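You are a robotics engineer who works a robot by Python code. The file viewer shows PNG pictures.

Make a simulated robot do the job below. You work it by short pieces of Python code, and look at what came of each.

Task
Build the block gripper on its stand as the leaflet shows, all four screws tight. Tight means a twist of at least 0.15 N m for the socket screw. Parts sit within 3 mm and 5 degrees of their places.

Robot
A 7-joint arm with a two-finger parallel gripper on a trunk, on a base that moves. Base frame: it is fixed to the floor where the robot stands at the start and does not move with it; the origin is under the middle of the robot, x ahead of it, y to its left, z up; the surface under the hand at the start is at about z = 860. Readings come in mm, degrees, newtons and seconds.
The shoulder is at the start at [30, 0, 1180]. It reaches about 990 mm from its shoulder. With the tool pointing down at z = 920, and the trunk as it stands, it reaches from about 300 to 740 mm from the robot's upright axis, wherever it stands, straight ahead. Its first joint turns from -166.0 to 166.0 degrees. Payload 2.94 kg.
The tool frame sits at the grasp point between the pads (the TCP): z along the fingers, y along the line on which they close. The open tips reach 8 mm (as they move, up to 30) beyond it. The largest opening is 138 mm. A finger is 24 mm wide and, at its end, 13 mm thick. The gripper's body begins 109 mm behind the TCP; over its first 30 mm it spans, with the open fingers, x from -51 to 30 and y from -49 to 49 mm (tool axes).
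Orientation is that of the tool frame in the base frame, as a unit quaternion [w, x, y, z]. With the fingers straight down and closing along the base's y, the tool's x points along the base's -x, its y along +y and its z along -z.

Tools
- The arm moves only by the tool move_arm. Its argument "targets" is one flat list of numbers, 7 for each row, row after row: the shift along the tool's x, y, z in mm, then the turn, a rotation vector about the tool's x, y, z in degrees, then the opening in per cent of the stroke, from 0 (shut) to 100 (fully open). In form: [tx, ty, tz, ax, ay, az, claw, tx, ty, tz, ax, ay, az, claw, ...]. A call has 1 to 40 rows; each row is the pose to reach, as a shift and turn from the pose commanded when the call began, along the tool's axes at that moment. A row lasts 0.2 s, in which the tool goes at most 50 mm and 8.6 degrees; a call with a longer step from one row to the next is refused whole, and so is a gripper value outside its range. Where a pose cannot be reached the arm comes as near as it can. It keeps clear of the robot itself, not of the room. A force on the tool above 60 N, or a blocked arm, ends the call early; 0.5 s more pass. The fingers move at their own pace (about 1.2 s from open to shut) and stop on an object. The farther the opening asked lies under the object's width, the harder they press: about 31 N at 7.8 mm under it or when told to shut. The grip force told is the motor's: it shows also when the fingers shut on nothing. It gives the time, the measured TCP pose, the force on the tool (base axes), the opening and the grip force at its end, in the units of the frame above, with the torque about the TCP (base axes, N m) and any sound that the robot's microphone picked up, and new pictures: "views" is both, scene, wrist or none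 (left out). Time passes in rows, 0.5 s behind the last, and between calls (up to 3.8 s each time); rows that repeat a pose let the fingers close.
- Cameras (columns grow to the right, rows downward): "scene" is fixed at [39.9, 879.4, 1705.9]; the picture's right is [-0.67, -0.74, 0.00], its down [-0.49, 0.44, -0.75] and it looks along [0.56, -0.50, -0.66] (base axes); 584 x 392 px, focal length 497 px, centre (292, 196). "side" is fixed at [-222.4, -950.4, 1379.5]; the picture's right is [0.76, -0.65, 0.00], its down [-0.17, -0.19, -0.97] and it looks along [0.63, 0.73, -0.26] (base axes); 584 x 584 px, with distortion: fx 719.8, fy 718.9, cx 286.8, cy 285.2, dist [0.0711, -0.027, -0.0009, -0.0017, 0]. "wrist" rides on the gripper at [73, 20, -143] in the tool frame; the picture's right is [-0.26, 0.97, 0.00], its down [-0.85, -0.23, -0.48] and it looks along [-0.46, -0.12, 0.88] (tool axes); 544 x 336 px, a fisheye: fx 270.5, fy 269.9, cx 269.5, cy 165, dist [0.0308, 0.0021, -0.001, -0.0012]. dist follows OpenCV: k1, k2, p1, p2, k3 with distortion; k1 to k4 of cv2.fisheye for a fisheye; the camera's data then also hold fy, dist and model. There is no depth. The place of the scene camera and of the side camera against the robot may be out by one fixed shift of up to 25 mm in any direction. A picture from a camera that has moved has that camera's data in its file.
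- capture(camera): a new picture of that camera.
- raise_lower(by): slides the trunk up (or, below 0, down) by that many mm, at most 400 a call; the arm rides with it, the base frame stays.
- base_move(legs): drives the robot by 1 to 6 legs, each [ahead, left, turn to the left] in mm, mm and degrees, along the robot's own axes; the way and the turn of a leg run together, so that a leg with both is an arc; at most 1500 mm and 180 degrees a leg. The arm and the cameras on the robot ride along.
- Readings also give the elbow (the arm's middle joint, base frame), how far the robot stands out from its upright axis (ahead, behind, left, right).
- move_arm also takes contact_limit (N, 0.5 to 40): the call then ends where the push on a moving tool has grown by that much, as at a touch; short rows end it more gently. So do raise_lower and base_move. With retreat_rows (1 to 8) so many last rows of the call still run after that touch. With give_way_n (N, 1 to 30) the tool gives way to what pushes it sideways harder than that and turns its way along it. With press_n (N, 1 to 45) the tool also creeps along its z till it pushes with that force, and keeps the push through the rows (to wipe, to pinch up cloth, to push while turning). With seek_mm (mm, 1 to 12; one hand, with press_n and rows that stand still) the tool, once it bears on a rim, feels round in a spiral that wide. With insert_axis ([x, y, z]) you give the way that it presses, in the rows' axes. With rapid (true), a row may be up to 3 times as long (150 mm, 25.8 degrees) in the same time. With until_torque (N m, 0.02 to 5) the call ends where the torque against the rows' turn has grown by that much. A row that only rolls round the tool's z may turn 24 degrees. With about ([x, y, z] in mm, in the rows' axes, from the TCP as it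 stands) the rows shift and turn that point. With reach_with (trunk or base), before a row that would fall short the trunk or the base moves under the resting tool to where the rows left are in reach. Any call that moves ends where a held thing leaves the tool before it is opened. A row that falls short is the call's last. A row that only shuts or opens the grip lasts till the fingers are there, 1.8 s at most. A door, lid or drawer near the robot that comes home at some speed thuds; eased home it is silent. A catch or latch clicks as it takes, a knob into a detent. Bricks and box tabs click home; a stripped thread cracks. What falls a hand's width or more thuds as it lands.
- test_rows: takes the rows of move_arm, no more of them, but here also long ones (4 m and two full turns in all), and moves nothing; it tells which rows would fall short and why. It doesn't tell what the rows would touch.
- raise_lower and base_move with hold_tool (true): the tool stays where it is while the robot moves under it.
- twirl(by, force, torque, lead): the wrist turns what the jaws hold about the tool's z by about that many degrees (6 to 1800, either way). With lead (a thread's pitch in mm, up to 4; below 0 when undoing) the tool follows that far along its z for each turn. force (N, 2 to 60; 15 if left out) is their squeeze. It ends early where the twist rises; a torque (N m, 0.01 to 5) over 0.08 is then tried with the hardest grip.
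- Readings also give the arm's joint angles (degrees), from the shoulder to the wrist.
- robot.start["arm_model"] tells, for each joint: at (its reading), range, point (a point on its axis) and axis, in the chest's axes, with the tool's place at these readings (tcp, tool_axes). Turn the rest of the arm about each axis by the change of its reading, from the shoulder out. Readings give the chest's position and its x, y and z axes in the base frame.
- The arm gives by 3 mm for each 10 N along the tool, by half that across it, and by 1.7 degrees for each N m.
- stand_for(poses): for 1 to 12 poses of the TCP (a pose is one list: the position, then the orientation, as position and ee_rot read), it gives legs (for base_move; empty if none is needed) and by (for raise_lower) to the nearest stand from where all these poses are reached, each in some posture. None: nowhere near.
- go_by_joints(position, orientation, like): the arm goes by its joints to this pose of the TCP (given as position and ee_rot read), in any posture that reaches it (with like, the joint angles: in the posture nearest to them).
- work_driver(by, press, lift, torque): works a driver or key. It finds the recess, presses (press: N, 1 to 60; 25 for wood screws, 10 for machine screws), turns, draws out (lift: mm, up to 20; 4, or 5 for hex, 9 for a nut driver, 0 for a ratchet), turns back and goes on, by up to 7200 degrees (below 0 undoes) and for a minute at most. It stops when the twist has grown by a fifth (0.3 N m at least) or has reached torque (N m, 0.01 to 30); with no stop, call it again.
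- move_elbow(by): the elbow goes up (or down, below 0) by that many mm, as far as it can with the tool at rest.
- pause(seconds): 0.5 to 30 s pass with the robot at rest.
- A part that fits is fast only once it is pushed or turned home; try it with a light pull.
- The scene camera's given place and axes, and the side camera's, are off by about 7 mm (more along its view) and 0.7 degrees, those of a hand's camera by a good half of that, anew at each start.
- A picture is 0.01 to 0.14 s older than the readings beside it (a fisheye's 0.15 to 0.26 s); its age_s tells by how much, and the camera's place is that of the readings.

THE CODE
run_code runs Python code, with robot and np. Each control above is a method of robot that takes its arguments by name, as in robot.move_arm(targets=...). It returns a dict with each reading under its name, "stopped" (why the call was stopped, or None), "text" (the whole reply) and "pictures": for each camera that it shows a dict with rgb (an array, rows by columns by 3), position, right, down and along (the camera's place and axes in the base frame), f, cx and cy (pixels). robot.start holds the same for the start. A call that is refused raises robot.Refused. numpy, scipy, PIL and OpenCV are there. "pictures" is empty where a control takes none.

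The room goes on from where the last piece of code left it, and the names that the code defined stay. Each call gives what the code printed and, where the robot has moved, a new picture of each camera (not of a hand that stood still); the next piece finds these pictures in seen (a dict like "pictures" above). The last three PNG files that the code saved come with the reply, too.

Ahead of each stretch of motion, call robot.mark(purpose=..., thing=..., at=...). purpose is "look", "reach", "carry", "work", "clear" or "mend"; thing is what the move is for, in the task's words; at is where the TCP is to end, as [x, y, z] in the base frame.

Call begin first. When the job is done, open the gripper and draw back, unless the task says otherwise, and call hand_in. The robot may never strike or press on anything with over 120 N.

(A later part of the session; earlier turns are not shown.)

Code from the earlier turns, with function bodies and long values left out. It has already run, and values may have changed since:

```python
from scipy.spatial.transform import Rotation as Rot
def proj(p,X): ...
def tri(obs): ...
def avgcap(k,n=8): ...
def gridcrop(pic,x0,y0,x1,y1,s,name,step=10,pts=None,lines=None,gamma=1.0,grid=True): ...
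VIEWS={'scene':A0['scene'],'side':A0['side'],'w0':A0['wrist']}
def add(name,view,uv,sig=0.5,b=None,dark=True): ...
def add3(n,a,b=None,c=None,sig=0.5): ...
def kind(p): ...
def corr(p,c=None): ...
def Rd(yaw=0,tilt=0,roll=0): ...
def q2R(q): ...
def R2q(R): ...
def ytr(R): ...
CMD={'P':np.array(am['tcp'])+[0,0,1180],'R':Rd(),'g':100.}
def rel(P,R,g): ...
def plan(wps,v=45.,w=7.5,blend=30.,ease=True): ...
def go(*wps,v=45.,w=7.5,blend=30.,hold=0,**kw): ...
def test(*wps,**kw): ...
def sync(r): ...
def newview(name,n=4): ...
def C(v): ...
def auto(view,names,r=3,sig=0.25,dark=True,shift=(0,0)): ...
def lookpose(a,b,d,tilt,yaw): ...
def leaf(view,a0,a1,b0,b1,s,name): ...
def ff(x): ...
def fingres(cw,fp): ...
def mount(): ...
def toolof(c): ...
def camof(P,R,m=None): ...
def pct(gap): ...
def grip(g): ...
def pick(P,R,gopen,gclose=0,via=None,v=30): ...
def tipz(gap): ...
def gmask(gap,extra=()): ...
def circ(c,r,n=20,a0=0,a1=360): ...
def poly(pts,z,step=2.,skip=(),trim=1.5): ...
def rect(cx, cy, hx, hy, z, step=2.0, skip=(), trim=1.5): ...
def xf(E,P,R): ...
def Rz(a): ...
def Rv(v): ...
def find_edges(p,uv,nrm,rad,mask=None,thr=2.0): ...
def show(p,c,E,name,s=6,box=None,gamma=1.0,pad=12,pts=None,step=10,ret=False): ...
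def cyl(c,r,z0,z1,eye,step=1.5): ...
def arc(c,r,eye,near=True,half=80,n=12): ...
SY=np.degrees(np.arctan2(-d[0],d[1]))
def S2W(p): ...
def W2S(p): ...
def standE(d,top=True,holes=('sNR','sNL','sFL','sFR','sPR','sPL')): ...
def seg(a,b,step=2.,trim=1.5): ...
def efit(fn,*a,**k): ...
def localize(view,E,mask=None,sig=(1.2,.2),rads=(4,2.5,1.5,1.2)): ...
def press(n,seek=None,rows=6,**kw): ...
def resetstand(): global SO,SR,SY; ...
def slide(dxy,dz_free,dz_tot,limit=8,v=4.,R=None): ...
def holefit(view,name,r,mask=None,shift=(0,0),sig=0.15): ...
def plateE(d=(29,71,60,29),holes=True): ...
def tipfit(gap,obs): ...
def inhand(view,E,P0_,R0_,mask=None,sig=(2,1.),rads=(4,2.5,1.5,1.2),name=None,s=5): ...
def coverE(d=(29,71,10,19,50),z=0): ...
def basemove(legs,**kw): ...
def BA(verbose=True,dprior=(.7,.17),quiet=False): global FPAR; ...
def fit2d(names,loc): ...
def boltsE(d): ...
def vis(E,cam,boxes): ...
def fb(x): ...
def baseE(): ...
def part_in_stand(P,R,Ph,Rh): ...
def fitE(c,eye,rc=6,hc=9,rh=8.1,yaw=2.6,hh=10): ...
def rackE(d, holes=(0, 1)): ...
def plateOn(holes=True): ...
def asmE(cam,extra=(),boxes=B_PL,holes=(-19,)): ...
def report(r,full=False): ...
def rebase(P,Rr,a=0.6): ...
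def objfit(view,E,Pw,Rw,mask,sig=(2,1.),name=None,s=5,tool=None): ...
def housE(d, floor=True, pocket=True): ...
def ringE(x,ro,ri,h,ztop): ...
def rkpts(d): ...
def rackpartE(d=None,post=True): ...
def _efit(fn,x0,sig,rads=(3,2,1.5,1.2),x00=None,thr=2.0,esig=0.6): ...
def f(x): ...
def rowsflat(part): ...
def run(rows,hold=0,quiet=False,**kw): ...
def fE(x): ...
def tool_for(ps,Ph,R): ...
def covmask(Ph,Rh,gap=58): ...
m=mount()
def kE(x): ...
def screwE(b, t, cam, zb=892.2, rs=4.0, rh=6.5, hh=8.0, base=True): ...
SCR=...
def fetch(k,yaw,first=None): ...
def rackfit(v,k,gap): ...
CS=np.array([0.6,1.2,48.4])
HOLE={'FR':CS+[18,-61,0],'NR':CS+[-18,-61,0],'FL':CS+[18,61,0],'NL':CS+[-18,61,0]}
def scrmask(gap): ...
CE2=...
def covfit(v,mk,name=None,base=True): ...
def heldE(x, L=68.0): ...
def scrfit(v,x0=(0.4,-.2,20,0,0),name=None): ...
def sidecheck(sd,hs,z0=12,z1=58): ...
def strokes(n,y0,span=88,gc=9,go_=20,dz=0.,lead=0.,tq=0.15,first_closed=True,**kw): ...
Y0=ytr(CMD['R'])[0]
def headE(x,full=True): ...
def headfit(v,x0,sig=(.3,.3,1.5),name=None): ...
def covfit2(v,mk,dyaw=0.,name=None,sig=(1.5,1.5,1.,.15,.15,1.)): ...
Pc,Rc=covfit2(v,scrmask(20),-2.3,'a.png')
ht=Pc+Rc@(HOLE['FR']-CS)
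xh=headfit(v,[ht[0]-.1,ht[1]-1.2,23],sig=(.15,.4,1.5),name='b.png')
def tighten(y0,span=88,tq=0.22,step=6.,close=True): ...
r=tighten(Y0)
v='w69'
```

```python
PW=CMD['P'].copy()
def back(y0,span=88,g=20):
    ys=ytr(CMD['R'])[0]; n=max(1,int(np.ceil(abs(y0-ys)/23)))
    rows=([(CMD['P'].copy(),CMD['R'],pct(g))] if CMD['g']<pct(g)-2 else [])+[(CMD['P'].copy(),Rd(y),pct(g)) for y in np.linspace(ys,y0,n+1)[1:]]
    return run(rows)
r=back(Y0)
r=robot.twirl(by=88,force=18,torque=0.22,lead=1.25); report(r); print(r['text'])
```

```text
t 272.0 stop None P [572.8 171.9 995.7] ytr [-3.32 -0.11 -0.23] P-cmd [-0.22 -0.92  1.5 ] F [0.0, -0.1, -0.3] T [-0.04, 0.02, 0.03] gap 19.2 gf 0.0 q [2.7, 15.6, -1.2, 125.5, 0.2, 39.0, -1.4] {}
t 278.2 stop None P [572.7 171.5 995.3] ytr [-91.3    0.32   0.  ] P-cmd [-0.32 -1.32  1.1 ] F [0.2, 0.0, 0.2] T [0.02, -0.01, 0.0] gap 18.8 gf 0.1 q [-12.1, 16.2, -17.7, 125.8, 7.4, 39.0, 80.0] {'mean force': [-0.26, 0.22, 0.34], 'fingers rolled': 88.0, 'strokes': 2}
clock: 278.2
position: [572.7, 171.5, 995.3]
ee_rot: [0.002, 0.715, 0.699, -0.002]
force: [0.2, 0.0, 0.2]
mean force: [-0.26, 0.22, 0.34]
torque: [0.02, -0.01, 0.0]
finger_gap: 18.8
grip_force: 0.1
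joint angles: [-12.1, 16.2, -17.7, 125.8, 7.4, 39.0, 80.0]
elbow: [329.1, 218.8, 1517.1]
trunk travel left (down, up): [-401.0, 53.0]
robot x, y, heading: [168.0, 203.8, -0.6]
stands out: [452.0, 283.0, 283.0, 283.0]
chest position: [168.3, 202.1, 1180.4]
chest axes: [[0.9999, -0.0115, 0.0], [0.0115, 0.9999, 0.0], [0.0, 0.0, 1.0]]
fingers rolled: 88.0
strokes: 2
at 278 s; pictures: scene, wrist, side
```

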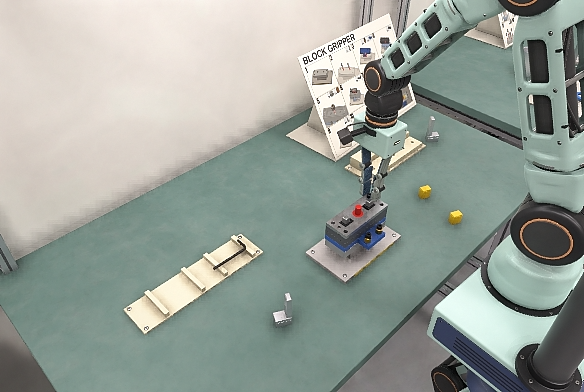

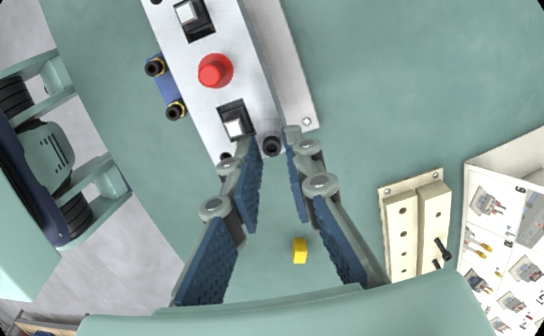

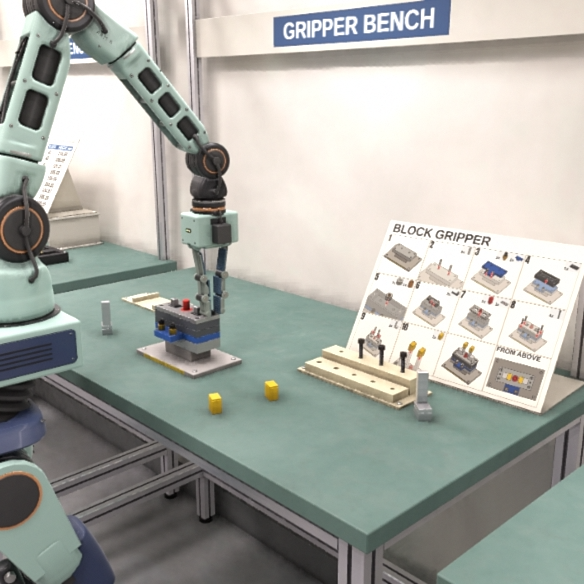

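```python
v='w70'; newview(v,10)
Pc,Rc=covfit2(v,scrmask(19),-2.5,'a.png',sig=(1.5,1.5,1.,.15,.15,2.)); ht=Pc+Rc@(HOLE['FR']-CS); print('hole in tool',ht,'yaw of tool in stand',-np.degrees(np.arctan2(*( (np.diag([-1,1,-1.])@Rc)[[1,0],0]))))
xh=headfit(v,[ht[0]-1.2,ht[1]+.1,24],sig=(.3,.4,1.5),name='b.png'); print('head bottom above cover',ht[2]-xh[2]-8, 'head rel hole in stand axes',Rc.T@(np.array([xh[0],xh[1],ht[2]])-ht))
def postfit(v,Pc,Rc,s,mk,name=None):
    p=VIEWS[v]; x=efit(lambda x:[(p,m,xf(rect(x[0],x[1],5.3,5.3,x[2],1.2,trim=1),Pc,Rc),mk)],[0,s*39.7,15.6],[1,1.5,.2],(3,2,1.2))
    if name: show(p,m,xf(rect(x[0],x[1],5.3,5.3,x[2],1.2,trim=1),Pc,Rc),name,s=10)
    return x
postfit(v,Pc,Rc,1,None); postfit(v,Pc,Rc,-1,None,'c.png')
Pc_,Rc_=covfit2('w62',scrmask(13.5)); postfit('w62',Pc_,Rc_,1,None); postfit('w62',Pc_,Rc_,-1,None)
```

```text
efit n=101 med|e|=0.28 x [ 1.95  2.   -0.57 -0.02  0.01  1.12] sd [0.13 0.14 0.45 0.15 0.15 0.18]
hole in tool [ 2.28  1.41 30.49] yaw of tool in stand -95.46372248399378
efit n=28 med|e|=0.26 x [ 1.15  0.22 22.8 ] sd [0.26 0.16 0.64]
head bottom above cover -0.30706617139645687 head rel hole in stand axes [-1.3  -1.01  0.  ]
efit n=26 med|e|=0.22 x [ 0.55 39.15 15.61] sd [0.15 0.14 0.2 ]
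efit n=23 med|e|=0.17 x [  0.02 -39.76  15.61] sd [0.16 0.22 0.2 ]
efit n=294 med|e|=0.16 x [-0.06 -0.67  0.33 -0.02  0.05  0.09] sd [0.07 0.09 0.24 0.14 0.14 0.07]
efit n=31 med|e|=0.21 x [ 0.29 39.07 15.61] sd [0.17 0.19 0.2 ]
efit n=32 med|e|=0.37 x [  0.41 -40.03  15.62] sd [0.19 0.19 0.2 ]
at 278 s; pictures: a.png, b.png, c.png
```

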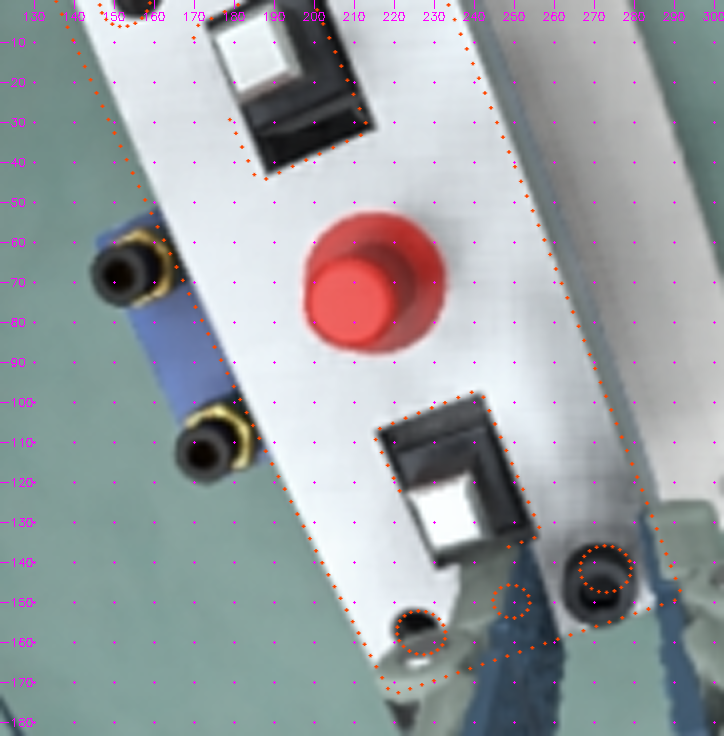

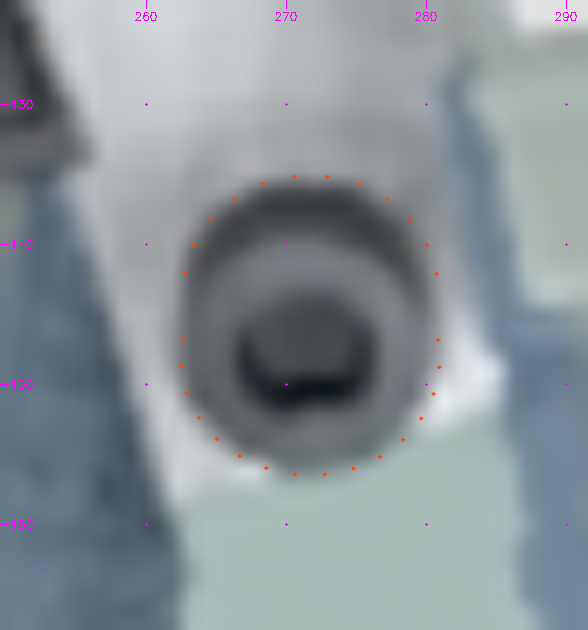

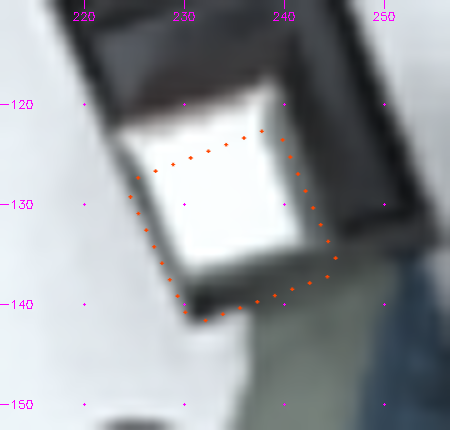

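```python
import io, contextlib
def quiet(f,*a,**k):
    with contextlib.redirect_stdout(io.StringIO()) as s: o=f(*a,**k)
    return o,s.getvalue()
def covfit3(v,mk,name=None,dys=(-6,-4.5,-3,-1.5,0,1.5,3)):
    best=None
    for dy in dys:
        o,s=quiet(covfit2,v,mk,dy); n=int(s.split('n=')[1].split()[0]); e=float(s.split('med|e|=')[1].split()[0])
        sc=n/(e+.15)
        if best is None or sc>best[0]: best=(sc,dy,s)
    Pc,Rc=covfit2(v,mk,best[1],name); print('dyaw',best[1],'tool yaw in stand',-np.degrees(np.arctan2(*((np.diag([-1,1,-1.])@Rc)[[1,0],0])))); return Pc,Rc
for v,g,nm in (('w69',13.5,'a.png'),('w70',19,'b.png')):
    Pc,Rc=covfit3(v,scrmask(g)); ht=Pc+Rc@(HOLE['FR']-CS); print('hole in tool',ht)
    E=np.vstack([CE2]+[rect(0,s*39.7,5.3,5.3,15.6,1.2,trim=1) for s in(-1,1)])
    show(VIEWS[v],m,xf(E,Pc,Rc),nm,s=6,box=(130,0,310,180))
```

```text
efit n=119 med|e|=0.09 x [ 1.37  0.66  0.32 -0.   -0.01  0.96] sd [0.14 0.08 0.3  0.15 0.15 0.09]
dyaw 1.5 tool yaw in stand -91.67678822991998
hole in tool [ 2.08  0.06 32.92]
efit n=124 med|e|=0.11 x [ 0.71 -1.81  1.29 -0.04 -0.01 -1.29] sd [0.14 0.09 0.31 0.15 0.14 0.09]
dyaw 1.5 tool yaw in stand -93.87274137403399
hole in tool [ 1.95  0.15 32.34]
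at 278 s; pictures: a.png, b.png
```

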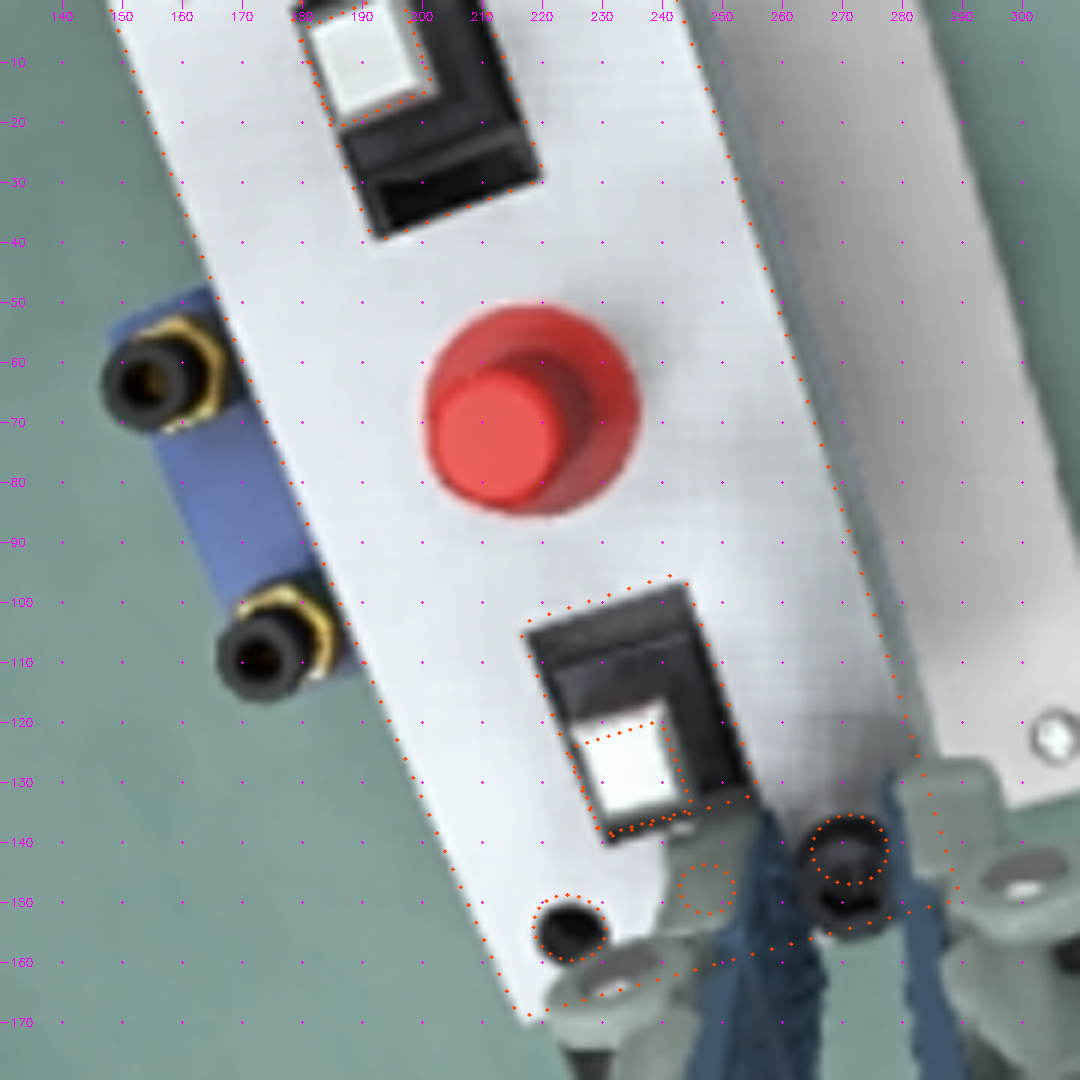

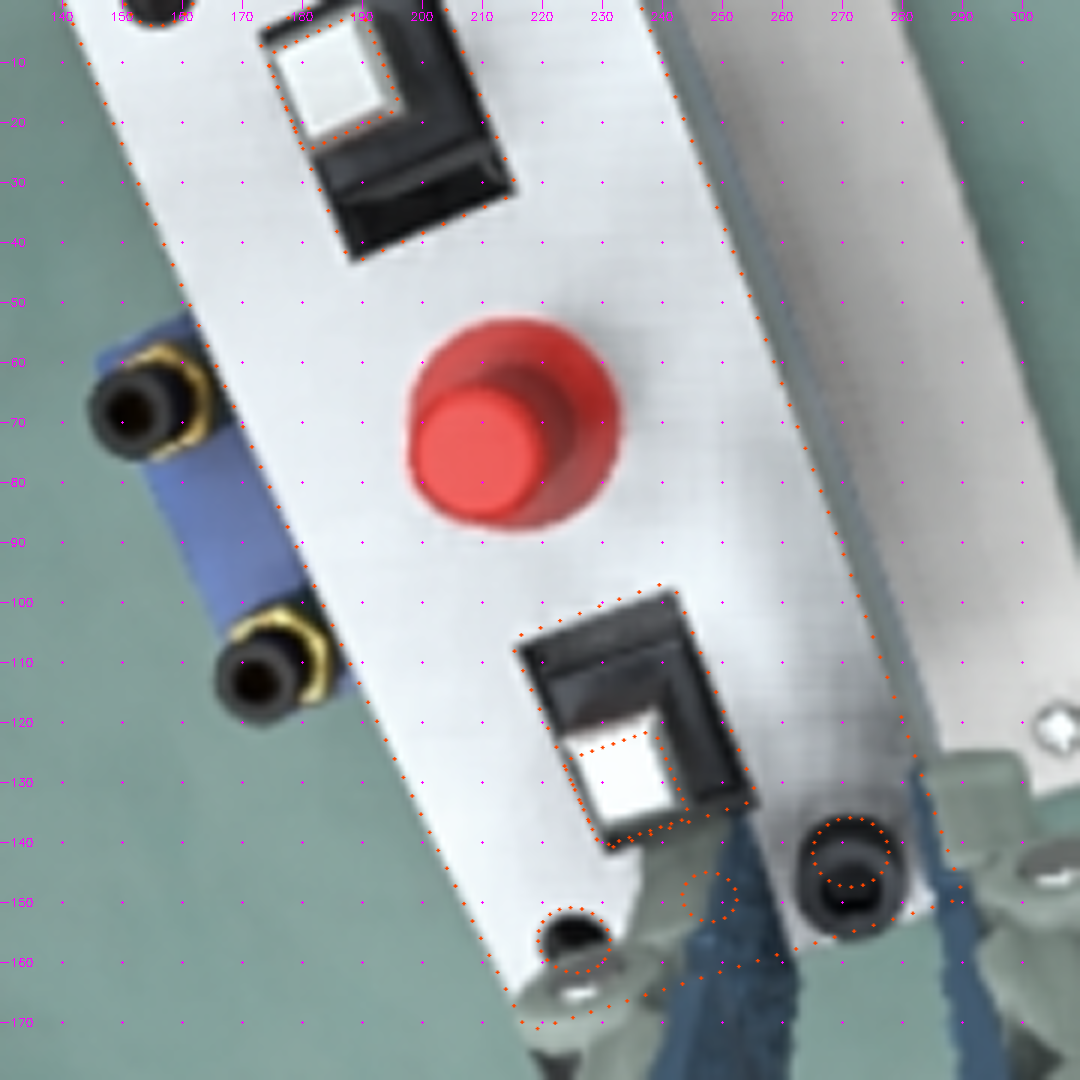

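```python
CMD['P']=PW.copy(); CMD['R']=Rd(Y0-88); CMD['g']=pct(19)
w=robot.capture(camera='wrist')['pictures']['wrist']; print(toolof(corr(w))[0])
CMD['P'][2]-=0.0
r=back(Y0,g=19)
r=tighten(Y0,span=80,tq=0.2,step=5)
r2=robot.pause(seconds=0.5); report(r2)
v='w71'; newview(v,8); gridcrop(VIEWS[v],240,120,305,175,12,'b.png',grid=True,gamma=.55)
```

```text
[572.33 173.07 993.11]
t 279.6 stop None P [573.5 173.3 995. ] ytr [-3.32  0.12 -0.11] P-cmd [0.48 0.48 0.8 ] F [3.0, 0.2, 1.8] T [0.01, -0.07, -0.06] gap 18.8 gf 0.1 q [2.8, 15.5, -1.2, 125.7, 0.4, 38.7, -1.5] {}
t 280.7 stop None P [572.2 173.7 994.8] ytr [-3.32  0.23  0.12] P-cmd [-0.82  0.88  0.6 ] F [2.4, 1.6, -0.5] T [0.05, -0.06, -0.04] gap 12.5 gf 30.4 q [3.0, 15.4, -1.1, 125.9, 0.6, 38.4, -1.8] {'mean force': [2.02, 1.6, 1.37]}
t 282.0 stop stopped in row 5: the torque grew by the amount asked; the commanded pose is now the measured one P [572.  174.2 994.6] ytr [-17.61   0.24  -0.08] P-cmd [0. 0. 0.] F [0.4, 1.1, 0.8] T [0.02, -0.01, 0.0] gap 11.3 gf 30.4 q [0.4, 15.3, -3.8, 126.0, 1.5, 38.6, 11.8] {}
t 282.6 stop None P [572.  174.2 994.6] ytr [-17.61   0.24  -0.08] P-cmd [0. 0. 0.] F [0.1, 0.2, 0.4] T [0.04, 0.04, -0.01] gap 11.3 gf 30.8 q [0.4, 15.3, -3.8, 126.0, 1.5, 38.6, 11.8] {'mean force': [0.57, 0.19, 0.14]}
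at 283 s; pictures: scene, wrist, side, b.png
```

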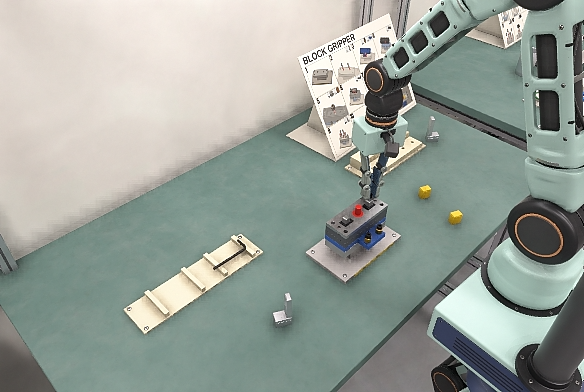

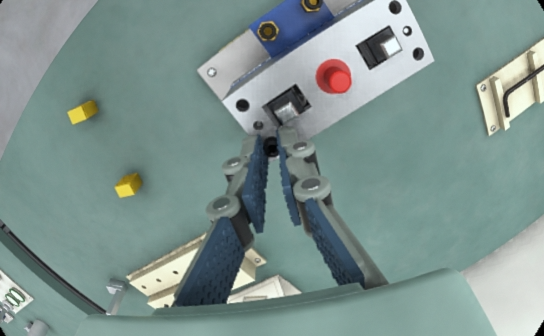

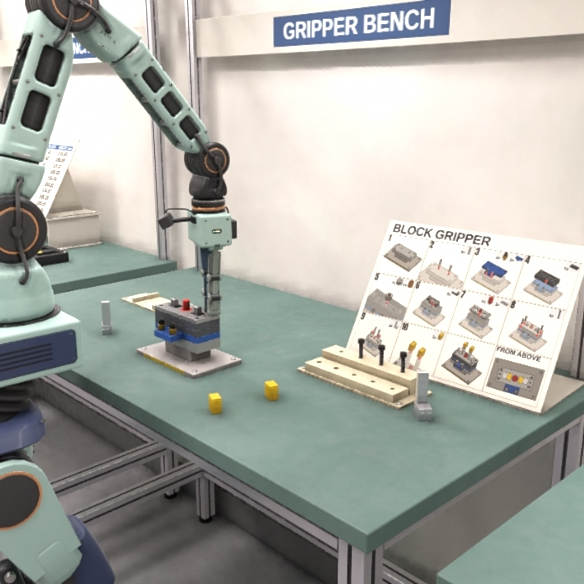

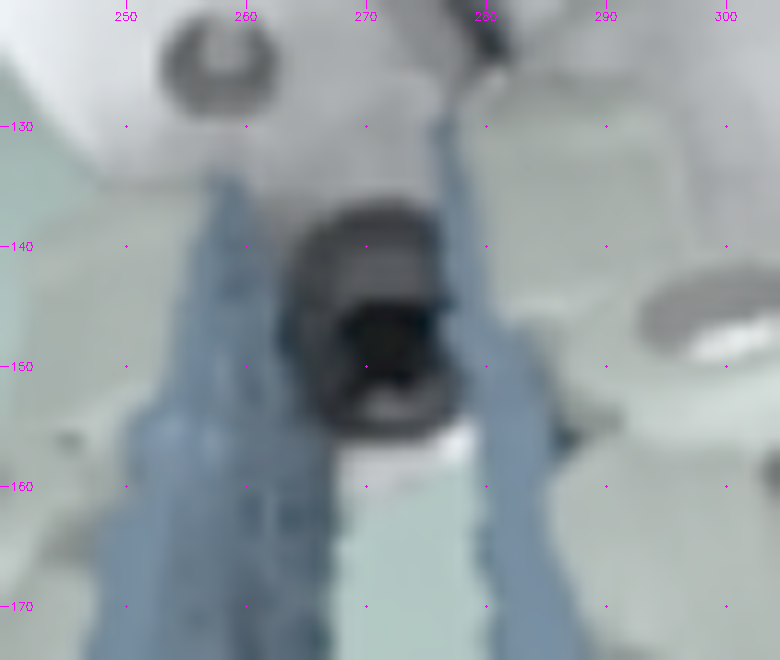

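```python
y=ytr(CMD['R'])[0]; CMD['R']=Rd(y)
r=tighten(y,span=30,tq=0.25,step=2.5,close=False)
print(r['text'])
v='w72'; newview(v,8); gridcrop(VIEWS[v],240,120,305,175,12,'b.png',grid=True,gamma=.55)
sd=avgcap('side',10); gridcrop(sd,185,275,235,325,14,'c.png',step=5)
```

```text
t 283.4 stop stopped in row 3: the torque grew by the amount asked; the commanded pose is now the measured one P [571.9 174.3 994.7] ytr [-19.34   0.25  -0.07] P-cmd [0. 0. 0.] F [0.0, 0.7, 0.1] T [0.0, 0.01, 0.07] gap 12.2 gf 30.4 q [0.1, 15.3, -4.1, 126.0, 1.6, 38.6, 13.3] {}
clock: 283.4
position: [571.9, 174.3, 994.7]
ee_rot: [0.002, 0.168, 0.986, -0.001]
force: [0.0, 0.7, 0.1]
torque: [0.0, 0.01, 0.07]
finger_gap: 12.2
grip_force: 30.4
joint angles: [0.1, 15.3, -4.1, 126.0, 1.6, 38.6, 13.3]
elbow: [325.4, 201.4, 1519.5]
joints allow a turn about the tool's z of: [210.0, -240.0]
trunk travel left (down, up): [-401.0, 53.0]
robot x, y, heading: [168.0, 203.8, -0.6]
stands out: [457.0, 283.0, 283.0, 283.0]
chest position: [168.3, 202.1, 1180.4]
chest axes: [[0.9999, -0.0115, 0.0], [0.0115, 0.9999, 0.0], [0.0, 0.0, 1.0]]
stopped in row 3: the torque grew by the amount asked; the commanded pose is now the measured one
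at 283 s; pictures: scene, wrist, side, b.png, c.png
```

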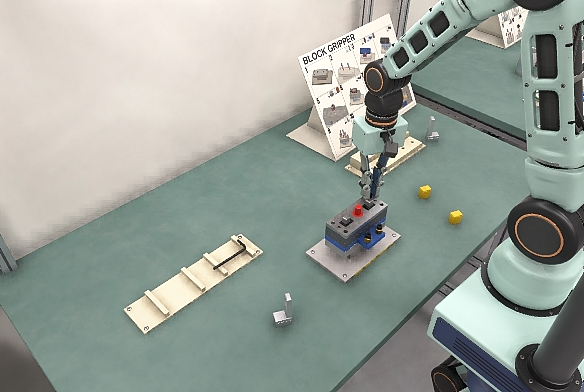

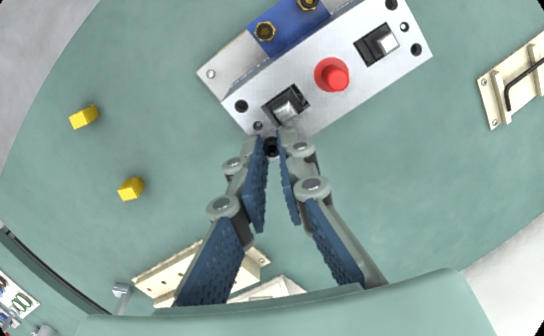

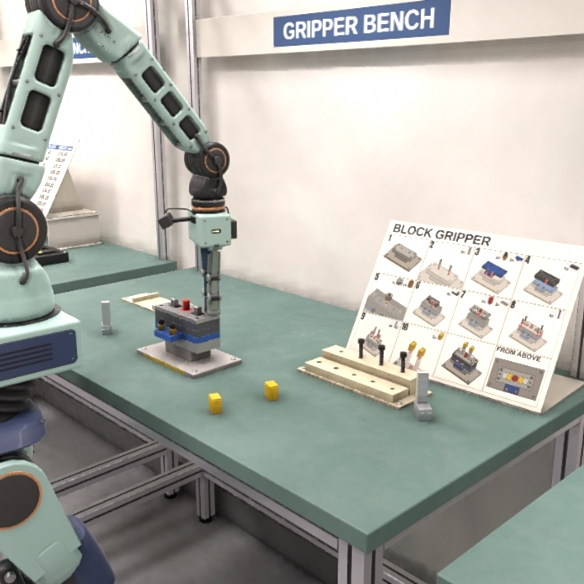

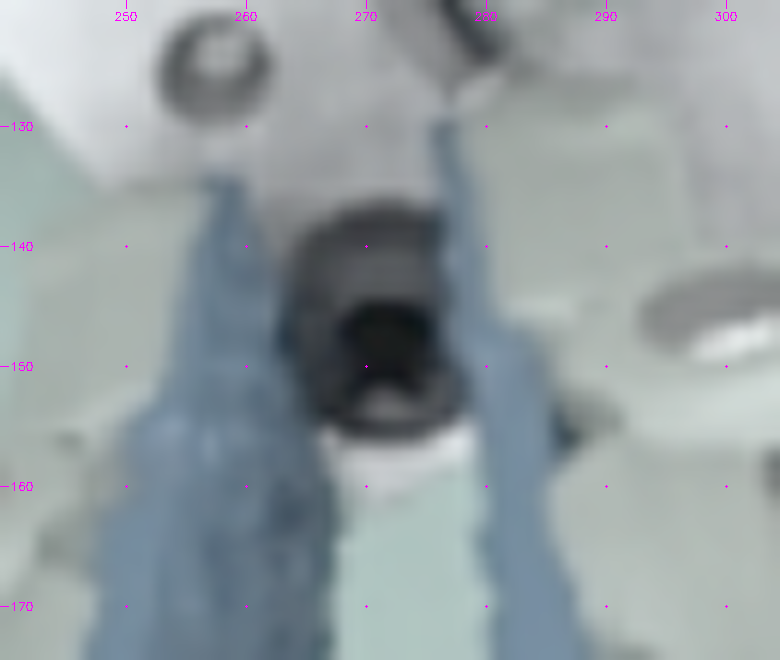

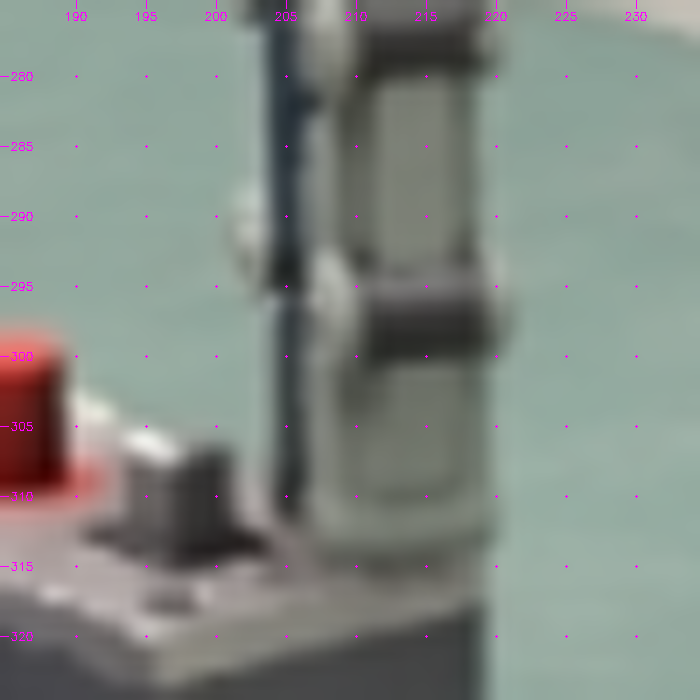

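```python
def letgo(up=22):
    p0=CMD['P'].copy(); R0=Rd(ytr(CMD['R'])[0])
    robot.mark(purpose='clear',thing='socket screw',at=list(p0+[0,0,up]))
    return run([(p0,R0,pct(14)),(p0+[0,0,.5],R0,pct(19)),(p0+[0,0,3],R0,pct(20)),(p0+[0,0,10],R0,pct(20)),(p0+[0,0,up],R0,pct(22))],quiet=True)
def fetch(k,yaw,z=953.8):
    S=SCR[k]; R=Rd(yaw)
    robot.mark(purpose='reach',thing='socket screw',at=[S[0],S[1],z])
    p=CMD['P']; d=S-p; d[2]=0; d/=np.linalg.norm(d)
    return go(([p[0]+15*d[0],p[1]+15*d[1],1036],None,pct(28)),([S[0]-12*d[0],S[1]-12*d[1],1005],R,pct(28)),([S[0],S[1],975],R,pct(28)),([S[0],S[1],z],R,pct(28)),blend=30,hold=3,v=42)
for k in SCR: SCR[k][2]=931.6
letgo(); r=fetch(2,SY-9)
P,Rr,x=rackfit('w73',2,28)
```

```text
t 287.6 stop None P [752.  -63.  954.5] ytr [-6.31  0.01 -0.11] P-cmd [0.8 1.1 0.7] F [0.3, 1.0, -0.1] T [0.0, -0.02, -0.02] gap 27.8 gf 0.1 q [22.4, 50.6, -4.5, 71.7, 3.9, 57.9, -21.7] {'mean force': [-0.11, 0.06, -0.01]}
efit n=386 med|e|=0.10 x [ 0.97 -1.61  0.38 -0.05  0.16  0.03] sd [0.19 0.21 0.21 0.1  0.13 0.03]
w73 tool [752.77 -65.27 953.6 ] ytr [-6.24 -0.16 -0.13] in stand [ 187.19 -306.88   39.95] est-cmd [ 1.57 -1.17 -0.2 ]
efit n=53 med|e|=0.11 x [751.27 -64.43 931.79] sd [0.21 0.11 0.53]
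head in tool [ 1.53  0.73 21.81] world off [ -1.5    0.85 -21.8 ]
at 288 s; pictures: scene, wrist, side, a.png
```

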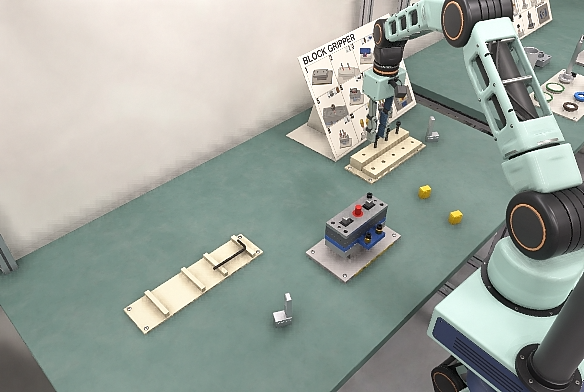

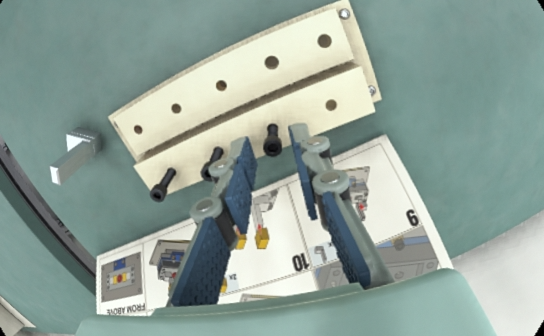

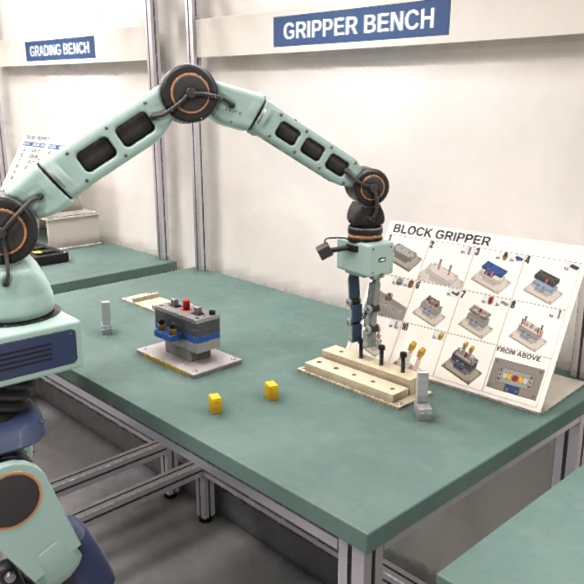

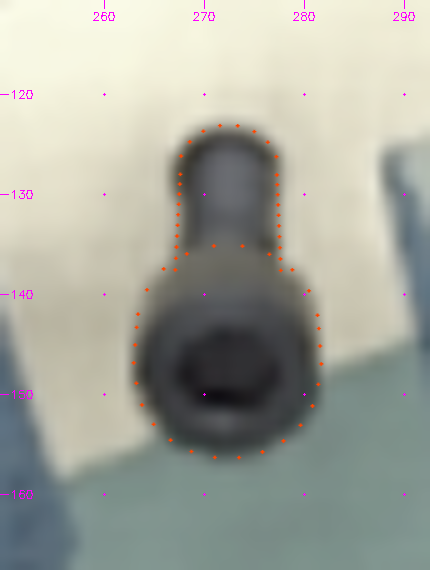

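```python
def pick_and_carry(x,P,hole,yaw,view):
    off=x-P; off[2]+=21.1; off[:2]*=0.75; off[1]+=0.2
    p0=CMD['P']+off; R0=CMD['R'].copy()
    r=run([(p0,R0,pct(24)),(p0,R0,pct(19)),(p0,R0,pct(14)),(p0,R0,pct(9)),(p0,R0,pct(5))],hold=1)
    assert 10<r['finger_gap']<15
    h=S2W(HOLE[hole]); R=Rd(yaw)
    robot.mark(purpose='carry',thing='socket screw',at=[h[0],h[1],h[2]+33])
    r=go((p0+[0,0,37],None,None),v=10,contact_limit=12)
    assert r['stopped'] is None
    d=h-p0; d[2]=0; d/=np.linalg.norm(d)
    r=go((p0+5*d+[0,0,85],None,None),([*(h-150*d)[:2],1088],None if yaw is None else Rot.from_matrix([R0,R,R]).mean().as_matrix(),None),([h[0],h[1],1086],R,None),([h[0],h[1],1061],R,None),blend=18,hold=3,v=40)
    return hover_check(hole,view)
def hover_check(hole,v):
    newview(v,8)
    Pc,Rc=covfit2(v,scrmask(13.5),0,'a.png'); xs=scrfit(v,(0.4,-.3,21,0,0),name='b.png')
    ht=Pc+Rc@(HOLE[hole]-CS); tip=xs[:3]+[xs[3],xs[4],68]; Rr=VIEWS[v]['tool'][1]
    dw=Rr@(ht-tip); print('hole in tool',ht,'tip',tip,'hole-tip world',dw)
    sd=avgcap('side',10)
    try: sidecheck(sd,HOLE[hole],14,55)
    except Exception as e: print(e)
    uv=proj(corr(sd),S2W(HOLE[hole]))[0]; gridcrop(sd,uv[0]-30,uv[1]-50,uv[0]+30,uv[1]+15,10,'c.png',step=5)
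    return dw,Pc,Rc
dw,Pc,Rc=pick_and_carry(x,P,'NL',SY-9,'w74')
postfit('w74',Pc,Rc,1,None); postfit('w74',Pc,Rc,-1,None)
```

```text
t 289.6 stop None P [751.1 -63.7 954.4] ytr [-6.31  0.01 -0.11] P-cmd [ 1.03 -0.44  1.3 ] F [-0.3, -0.3, 0.6] T [-0.01, 0.02, 0.01] gap 13.4 gf 28.7 q [22.4, 50.4, -4.5, 72.1, 3.9, 57.6, -21.8] {'mean force': [0.1, 0.09, -0.06]}
t 291.6 stop None P [751.2 -62.5 990. ] ytr [-6.31  0.01 -0.11] P-cmd [ 1.13  0.76 -0.1 ] F [-0.5, 1.0, 0.1] T [-0.02, 0.02, -0.03] gap 13.4 gf 29.1 q [22.3, 47.5, -4.6, 70.9, 3.7, 61.6, -21.6] {}
t 295.1 stop None P [ 533.2  293.4 1060.8] ytr [-6.31 -0.12  0.11] P-cmd [ 1.81 -0.58 -0.2 ] F [-0.4, -1.0, -0.2] T [0.0, 0.02, -0.01] gap 13.2 gf 28.6 q [-8.9, 4.2, 7.2, 126.8, -0.5, 49.2, 22.0] {'mean force': [0.12, -0.18, -0.6]}
efit n=180 med|e|=0.12 x [-0.59 -0.4  -0.69  0.01  0.04  0.11] sd [0.16 0.2  0.42 0.14 0.15 0.1 ]
efit n=62 med|e|=0.21 x [ 0.67  0.01 21.43 -0.27  1.25] sd [0.25 0.17 0.49 0.74 0.35]
hole in tool [ 0.45 -0.61 98.49] tip [ 0.4   1.26 89.43] hole-tip world [-0.29 -1.81 -9.06]
side offsets (mm right) [(0, np.float64(0.06)), (np.float64(14.0), np.float64(0.16)), (np.float64(22.2), np.float64(0.24)), (np.float64(30.4), np.float64(0.72)), (np.float64(38.599999999999994), np.float64(1.0)), (np.float64(46.8), np.float64(1.29)), (np.float64(55.0), np.float64(1.08))] right [ 0.76 -0.65 -0.  ]
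efit n=17 med|e|=0.16 x [ 0.01 39.13 15.6 ] sd [0.51 0.29 0.2 ]
efit n=27 med|e|=0.15 x [ -1.62 -37.04  15.55] sd [0.26 0.25 0.2 ]
at 295 s; pictures: scene, wrist, side, a.png, b.png, c.png
```

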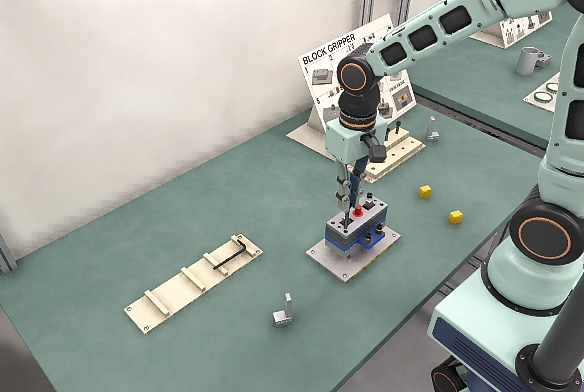

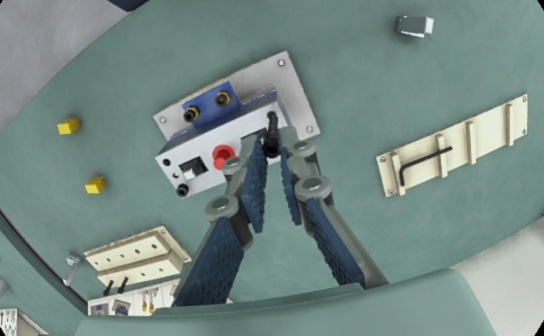

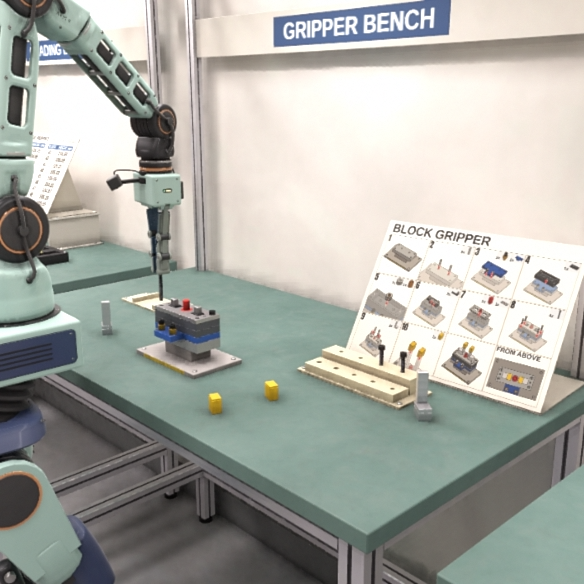

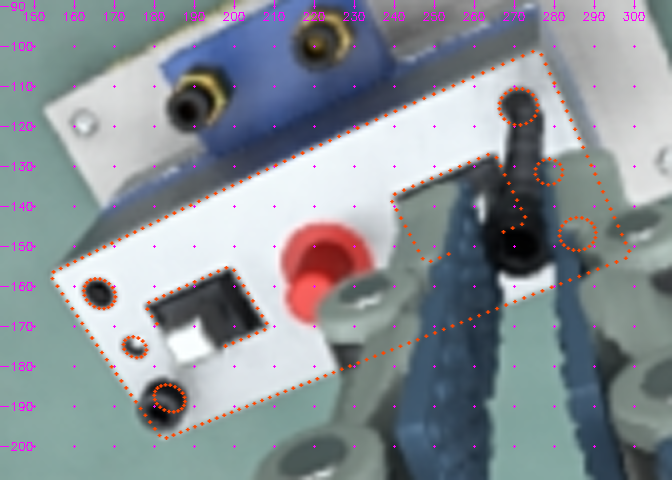

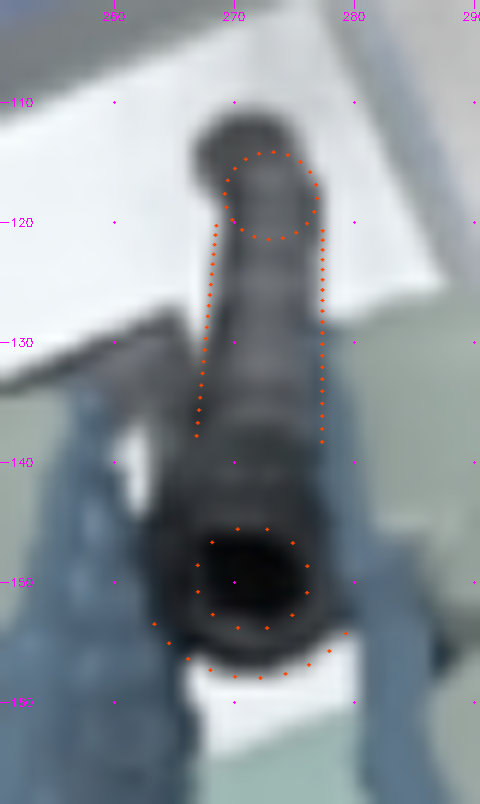

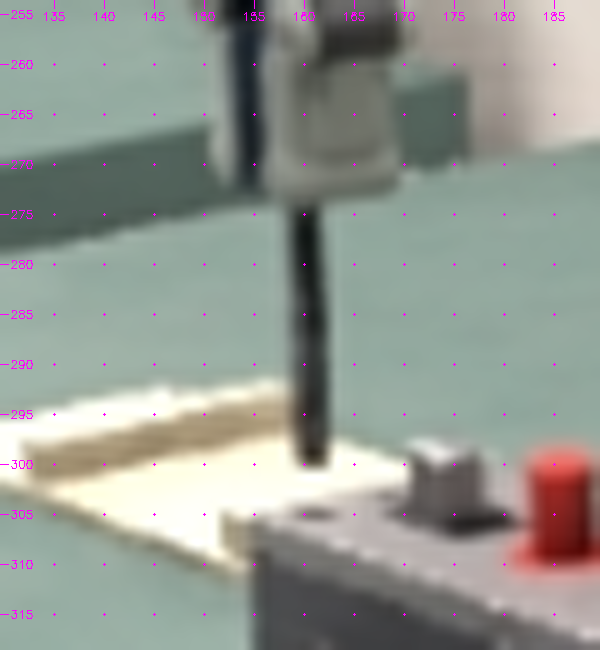

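```python
def lower(dxy,free,total):
    p=CMD['P']+[dxy[0],dxy[1],0]; zs=[1.5,free-4,free-1.5,free+1,free+4]+list(np.arange(free+9,total-7,5))+[total-5,total-3,total-1.5,total,total+1.2,total+2.2]
    return run([(p+[0,0,-z],CMD['R'],CMD['g']) for z in zs],contact_limit=4)
def state(v,hole,gap=13.5,name='b.png',n=8):
    newview(v,n); Pc,Rc=covfit3(v,scrmask(gap),'a.png',dys=(-3,-1.5,0,1.5,3)); ht=Pc+Rc@(HOLE[hole]-CS); ax=ht+Rc@np.array([-0.1,-1.2,0])
    xh=headfit(v,[ax[0],ax[1],ht[2]-10],sig=(.25,.4,2.5),name=name); print('hole in tool',ht,'head',xh,'head bottom above cover',ht[2]-xh[2]-8); return Pc,Rc,ht,xh
r=lower([-0.4,-1.45],9,64.9)
Pc,Rc,ht,xh=state('w75','NL')
```

```text
t 299.1 stop stopped in row 17: the force on the tool changed by as much as was asked; the commanded pose now lies on the row's line, as far along as the tool got P [ 531.2  293.  1000.4] ytr [-6.19 -0.12  0.11] P-cmd [0.21 0.47 0.  ] F [0.0, 3.8, 0.5] T [0.19, 0.05, -0.01] gap 13.2 gf 28.6 q [-9.1, 11.1, 6.8, 131.0, -1.6, 38.1, 22.7] {}
efit n=146 med|e|=0.12 x [-0.75  0.48 -0.03 -0.02  0.02  0.  ] sd [0.27 0.39 0.49 0.14 0.14 0.13]
dyaw 0 tool yaw in stand -8.848126661045171
efit n=25 med|e|=0.19 x [-1.   -0.5  25.36] sd [0.24 0.18 0.62]
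hole in tool [-0.91  0.78 38.  ] head [-1.   -0.5  25.36] head bottom above cover 4.637887770739699
at 299 s; pictures: scene, wrist, side, a.png, b.png
```

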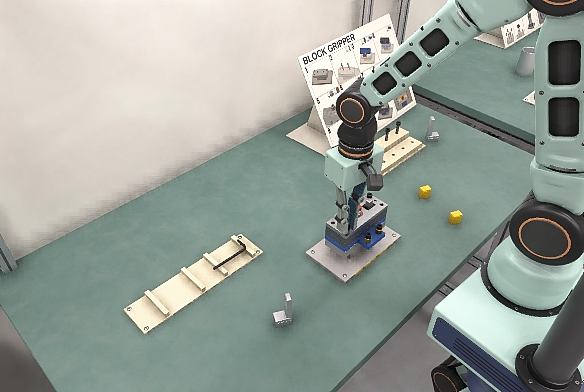

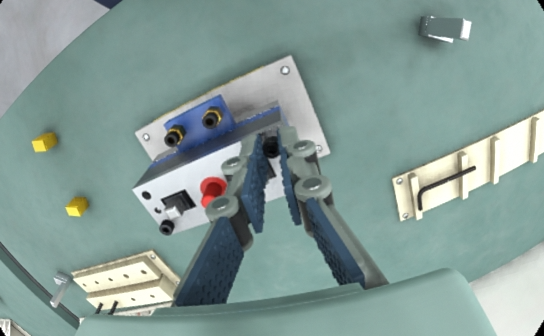

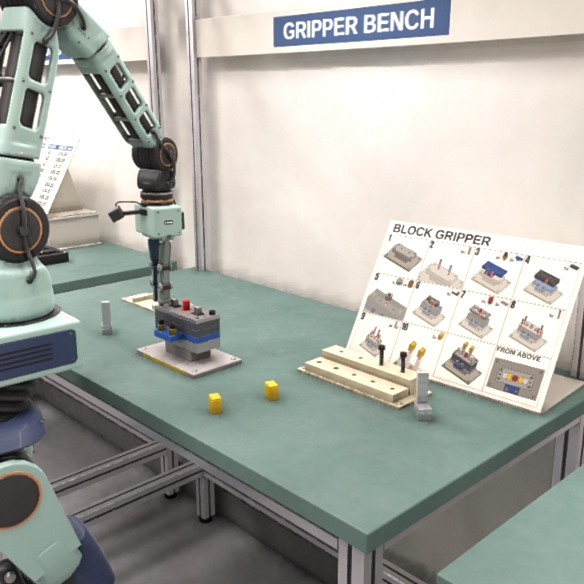

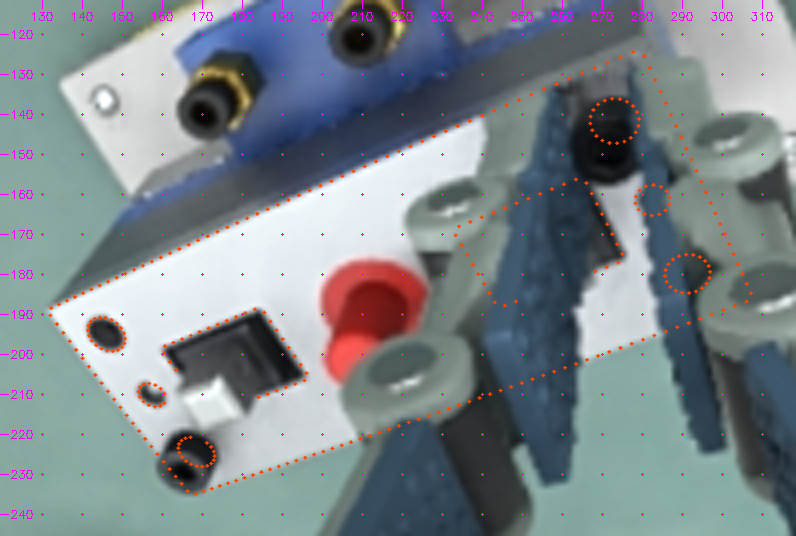

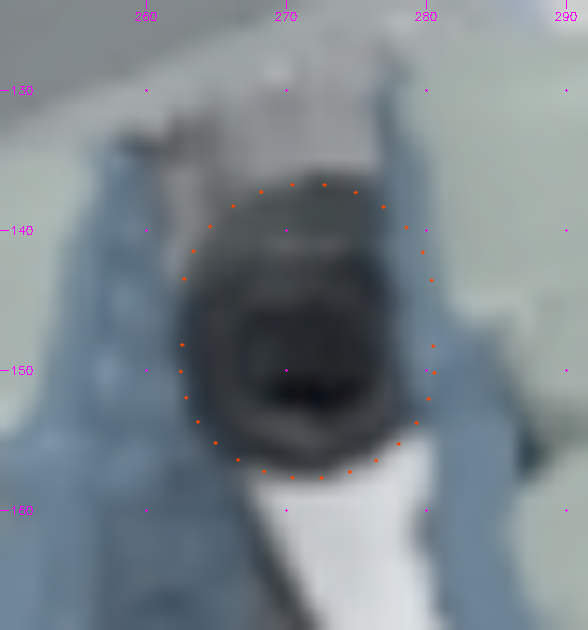

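```python
p=CMD['P']+[0.9,0.9,0]
r=run([(p+[0,0,-z],CMD['R'],CMD['g']) for z in (0.3,1.0)],quiet=False)
r=run([(p+[0,0,-z],CMD['R'],CMD['g']) for z in (2.2,3.4,4.6,5.6,6.4)],contact_limit=3.5,hold=1)
Pc,Rc,ht,xh=state('w76','NL')
```

```text
t 299.8 stop None P [ 531.4  293.2 1000.1] ytr [-6.31 -0.11 -0.01] P-cmd [-0.49 -0.23  0.7 ] F [-0.1, 2.2, 0.4] T [0.12, 0.03, -0.03] gap 13.2 gf 29.1 q [-9.4, 11.2, 6.8, 131.0, -2.0, 38.0, 23.2] {}
t 301.0 stop stopped in row 4: the force on the tool changed by as much as was asked; the commanded pose now lies on the row's line, as far along as the tool got P [531.9 293.7 998. ] ytr [-6.31  0.01 -0.11] P-cmd [0.01 0.27 0.  ] F [-0.8, 1.5, -0.5] T [0.01, -0.01, 0.0] gap 13.2 gf 28.8 q [-9.7, 11.6, 6.8, 131.1, -2.4, 37.4, 23.9] {}
efit n=145 med|e|=0.13 x [ 0.44 -2.85  0.33 -0.01  0.06  1.41] sd [0.21 0.27 0.41 0.14 0.14 0.14]
dyaw -1.5 tool yaw in stand -8.987795017707013
efit n=24 med|e|=0.16 x [ 0.26 -0.41 22.77] sd [0.24 0.18 0.61]
hole in tool [ 0.42  0.54 33.91] head [ 0.26 -0.41 22.77] head bottom above cover 3.1338132037795177
at 301 s; pictures: scene, wrist, side, a.png, b.png
```

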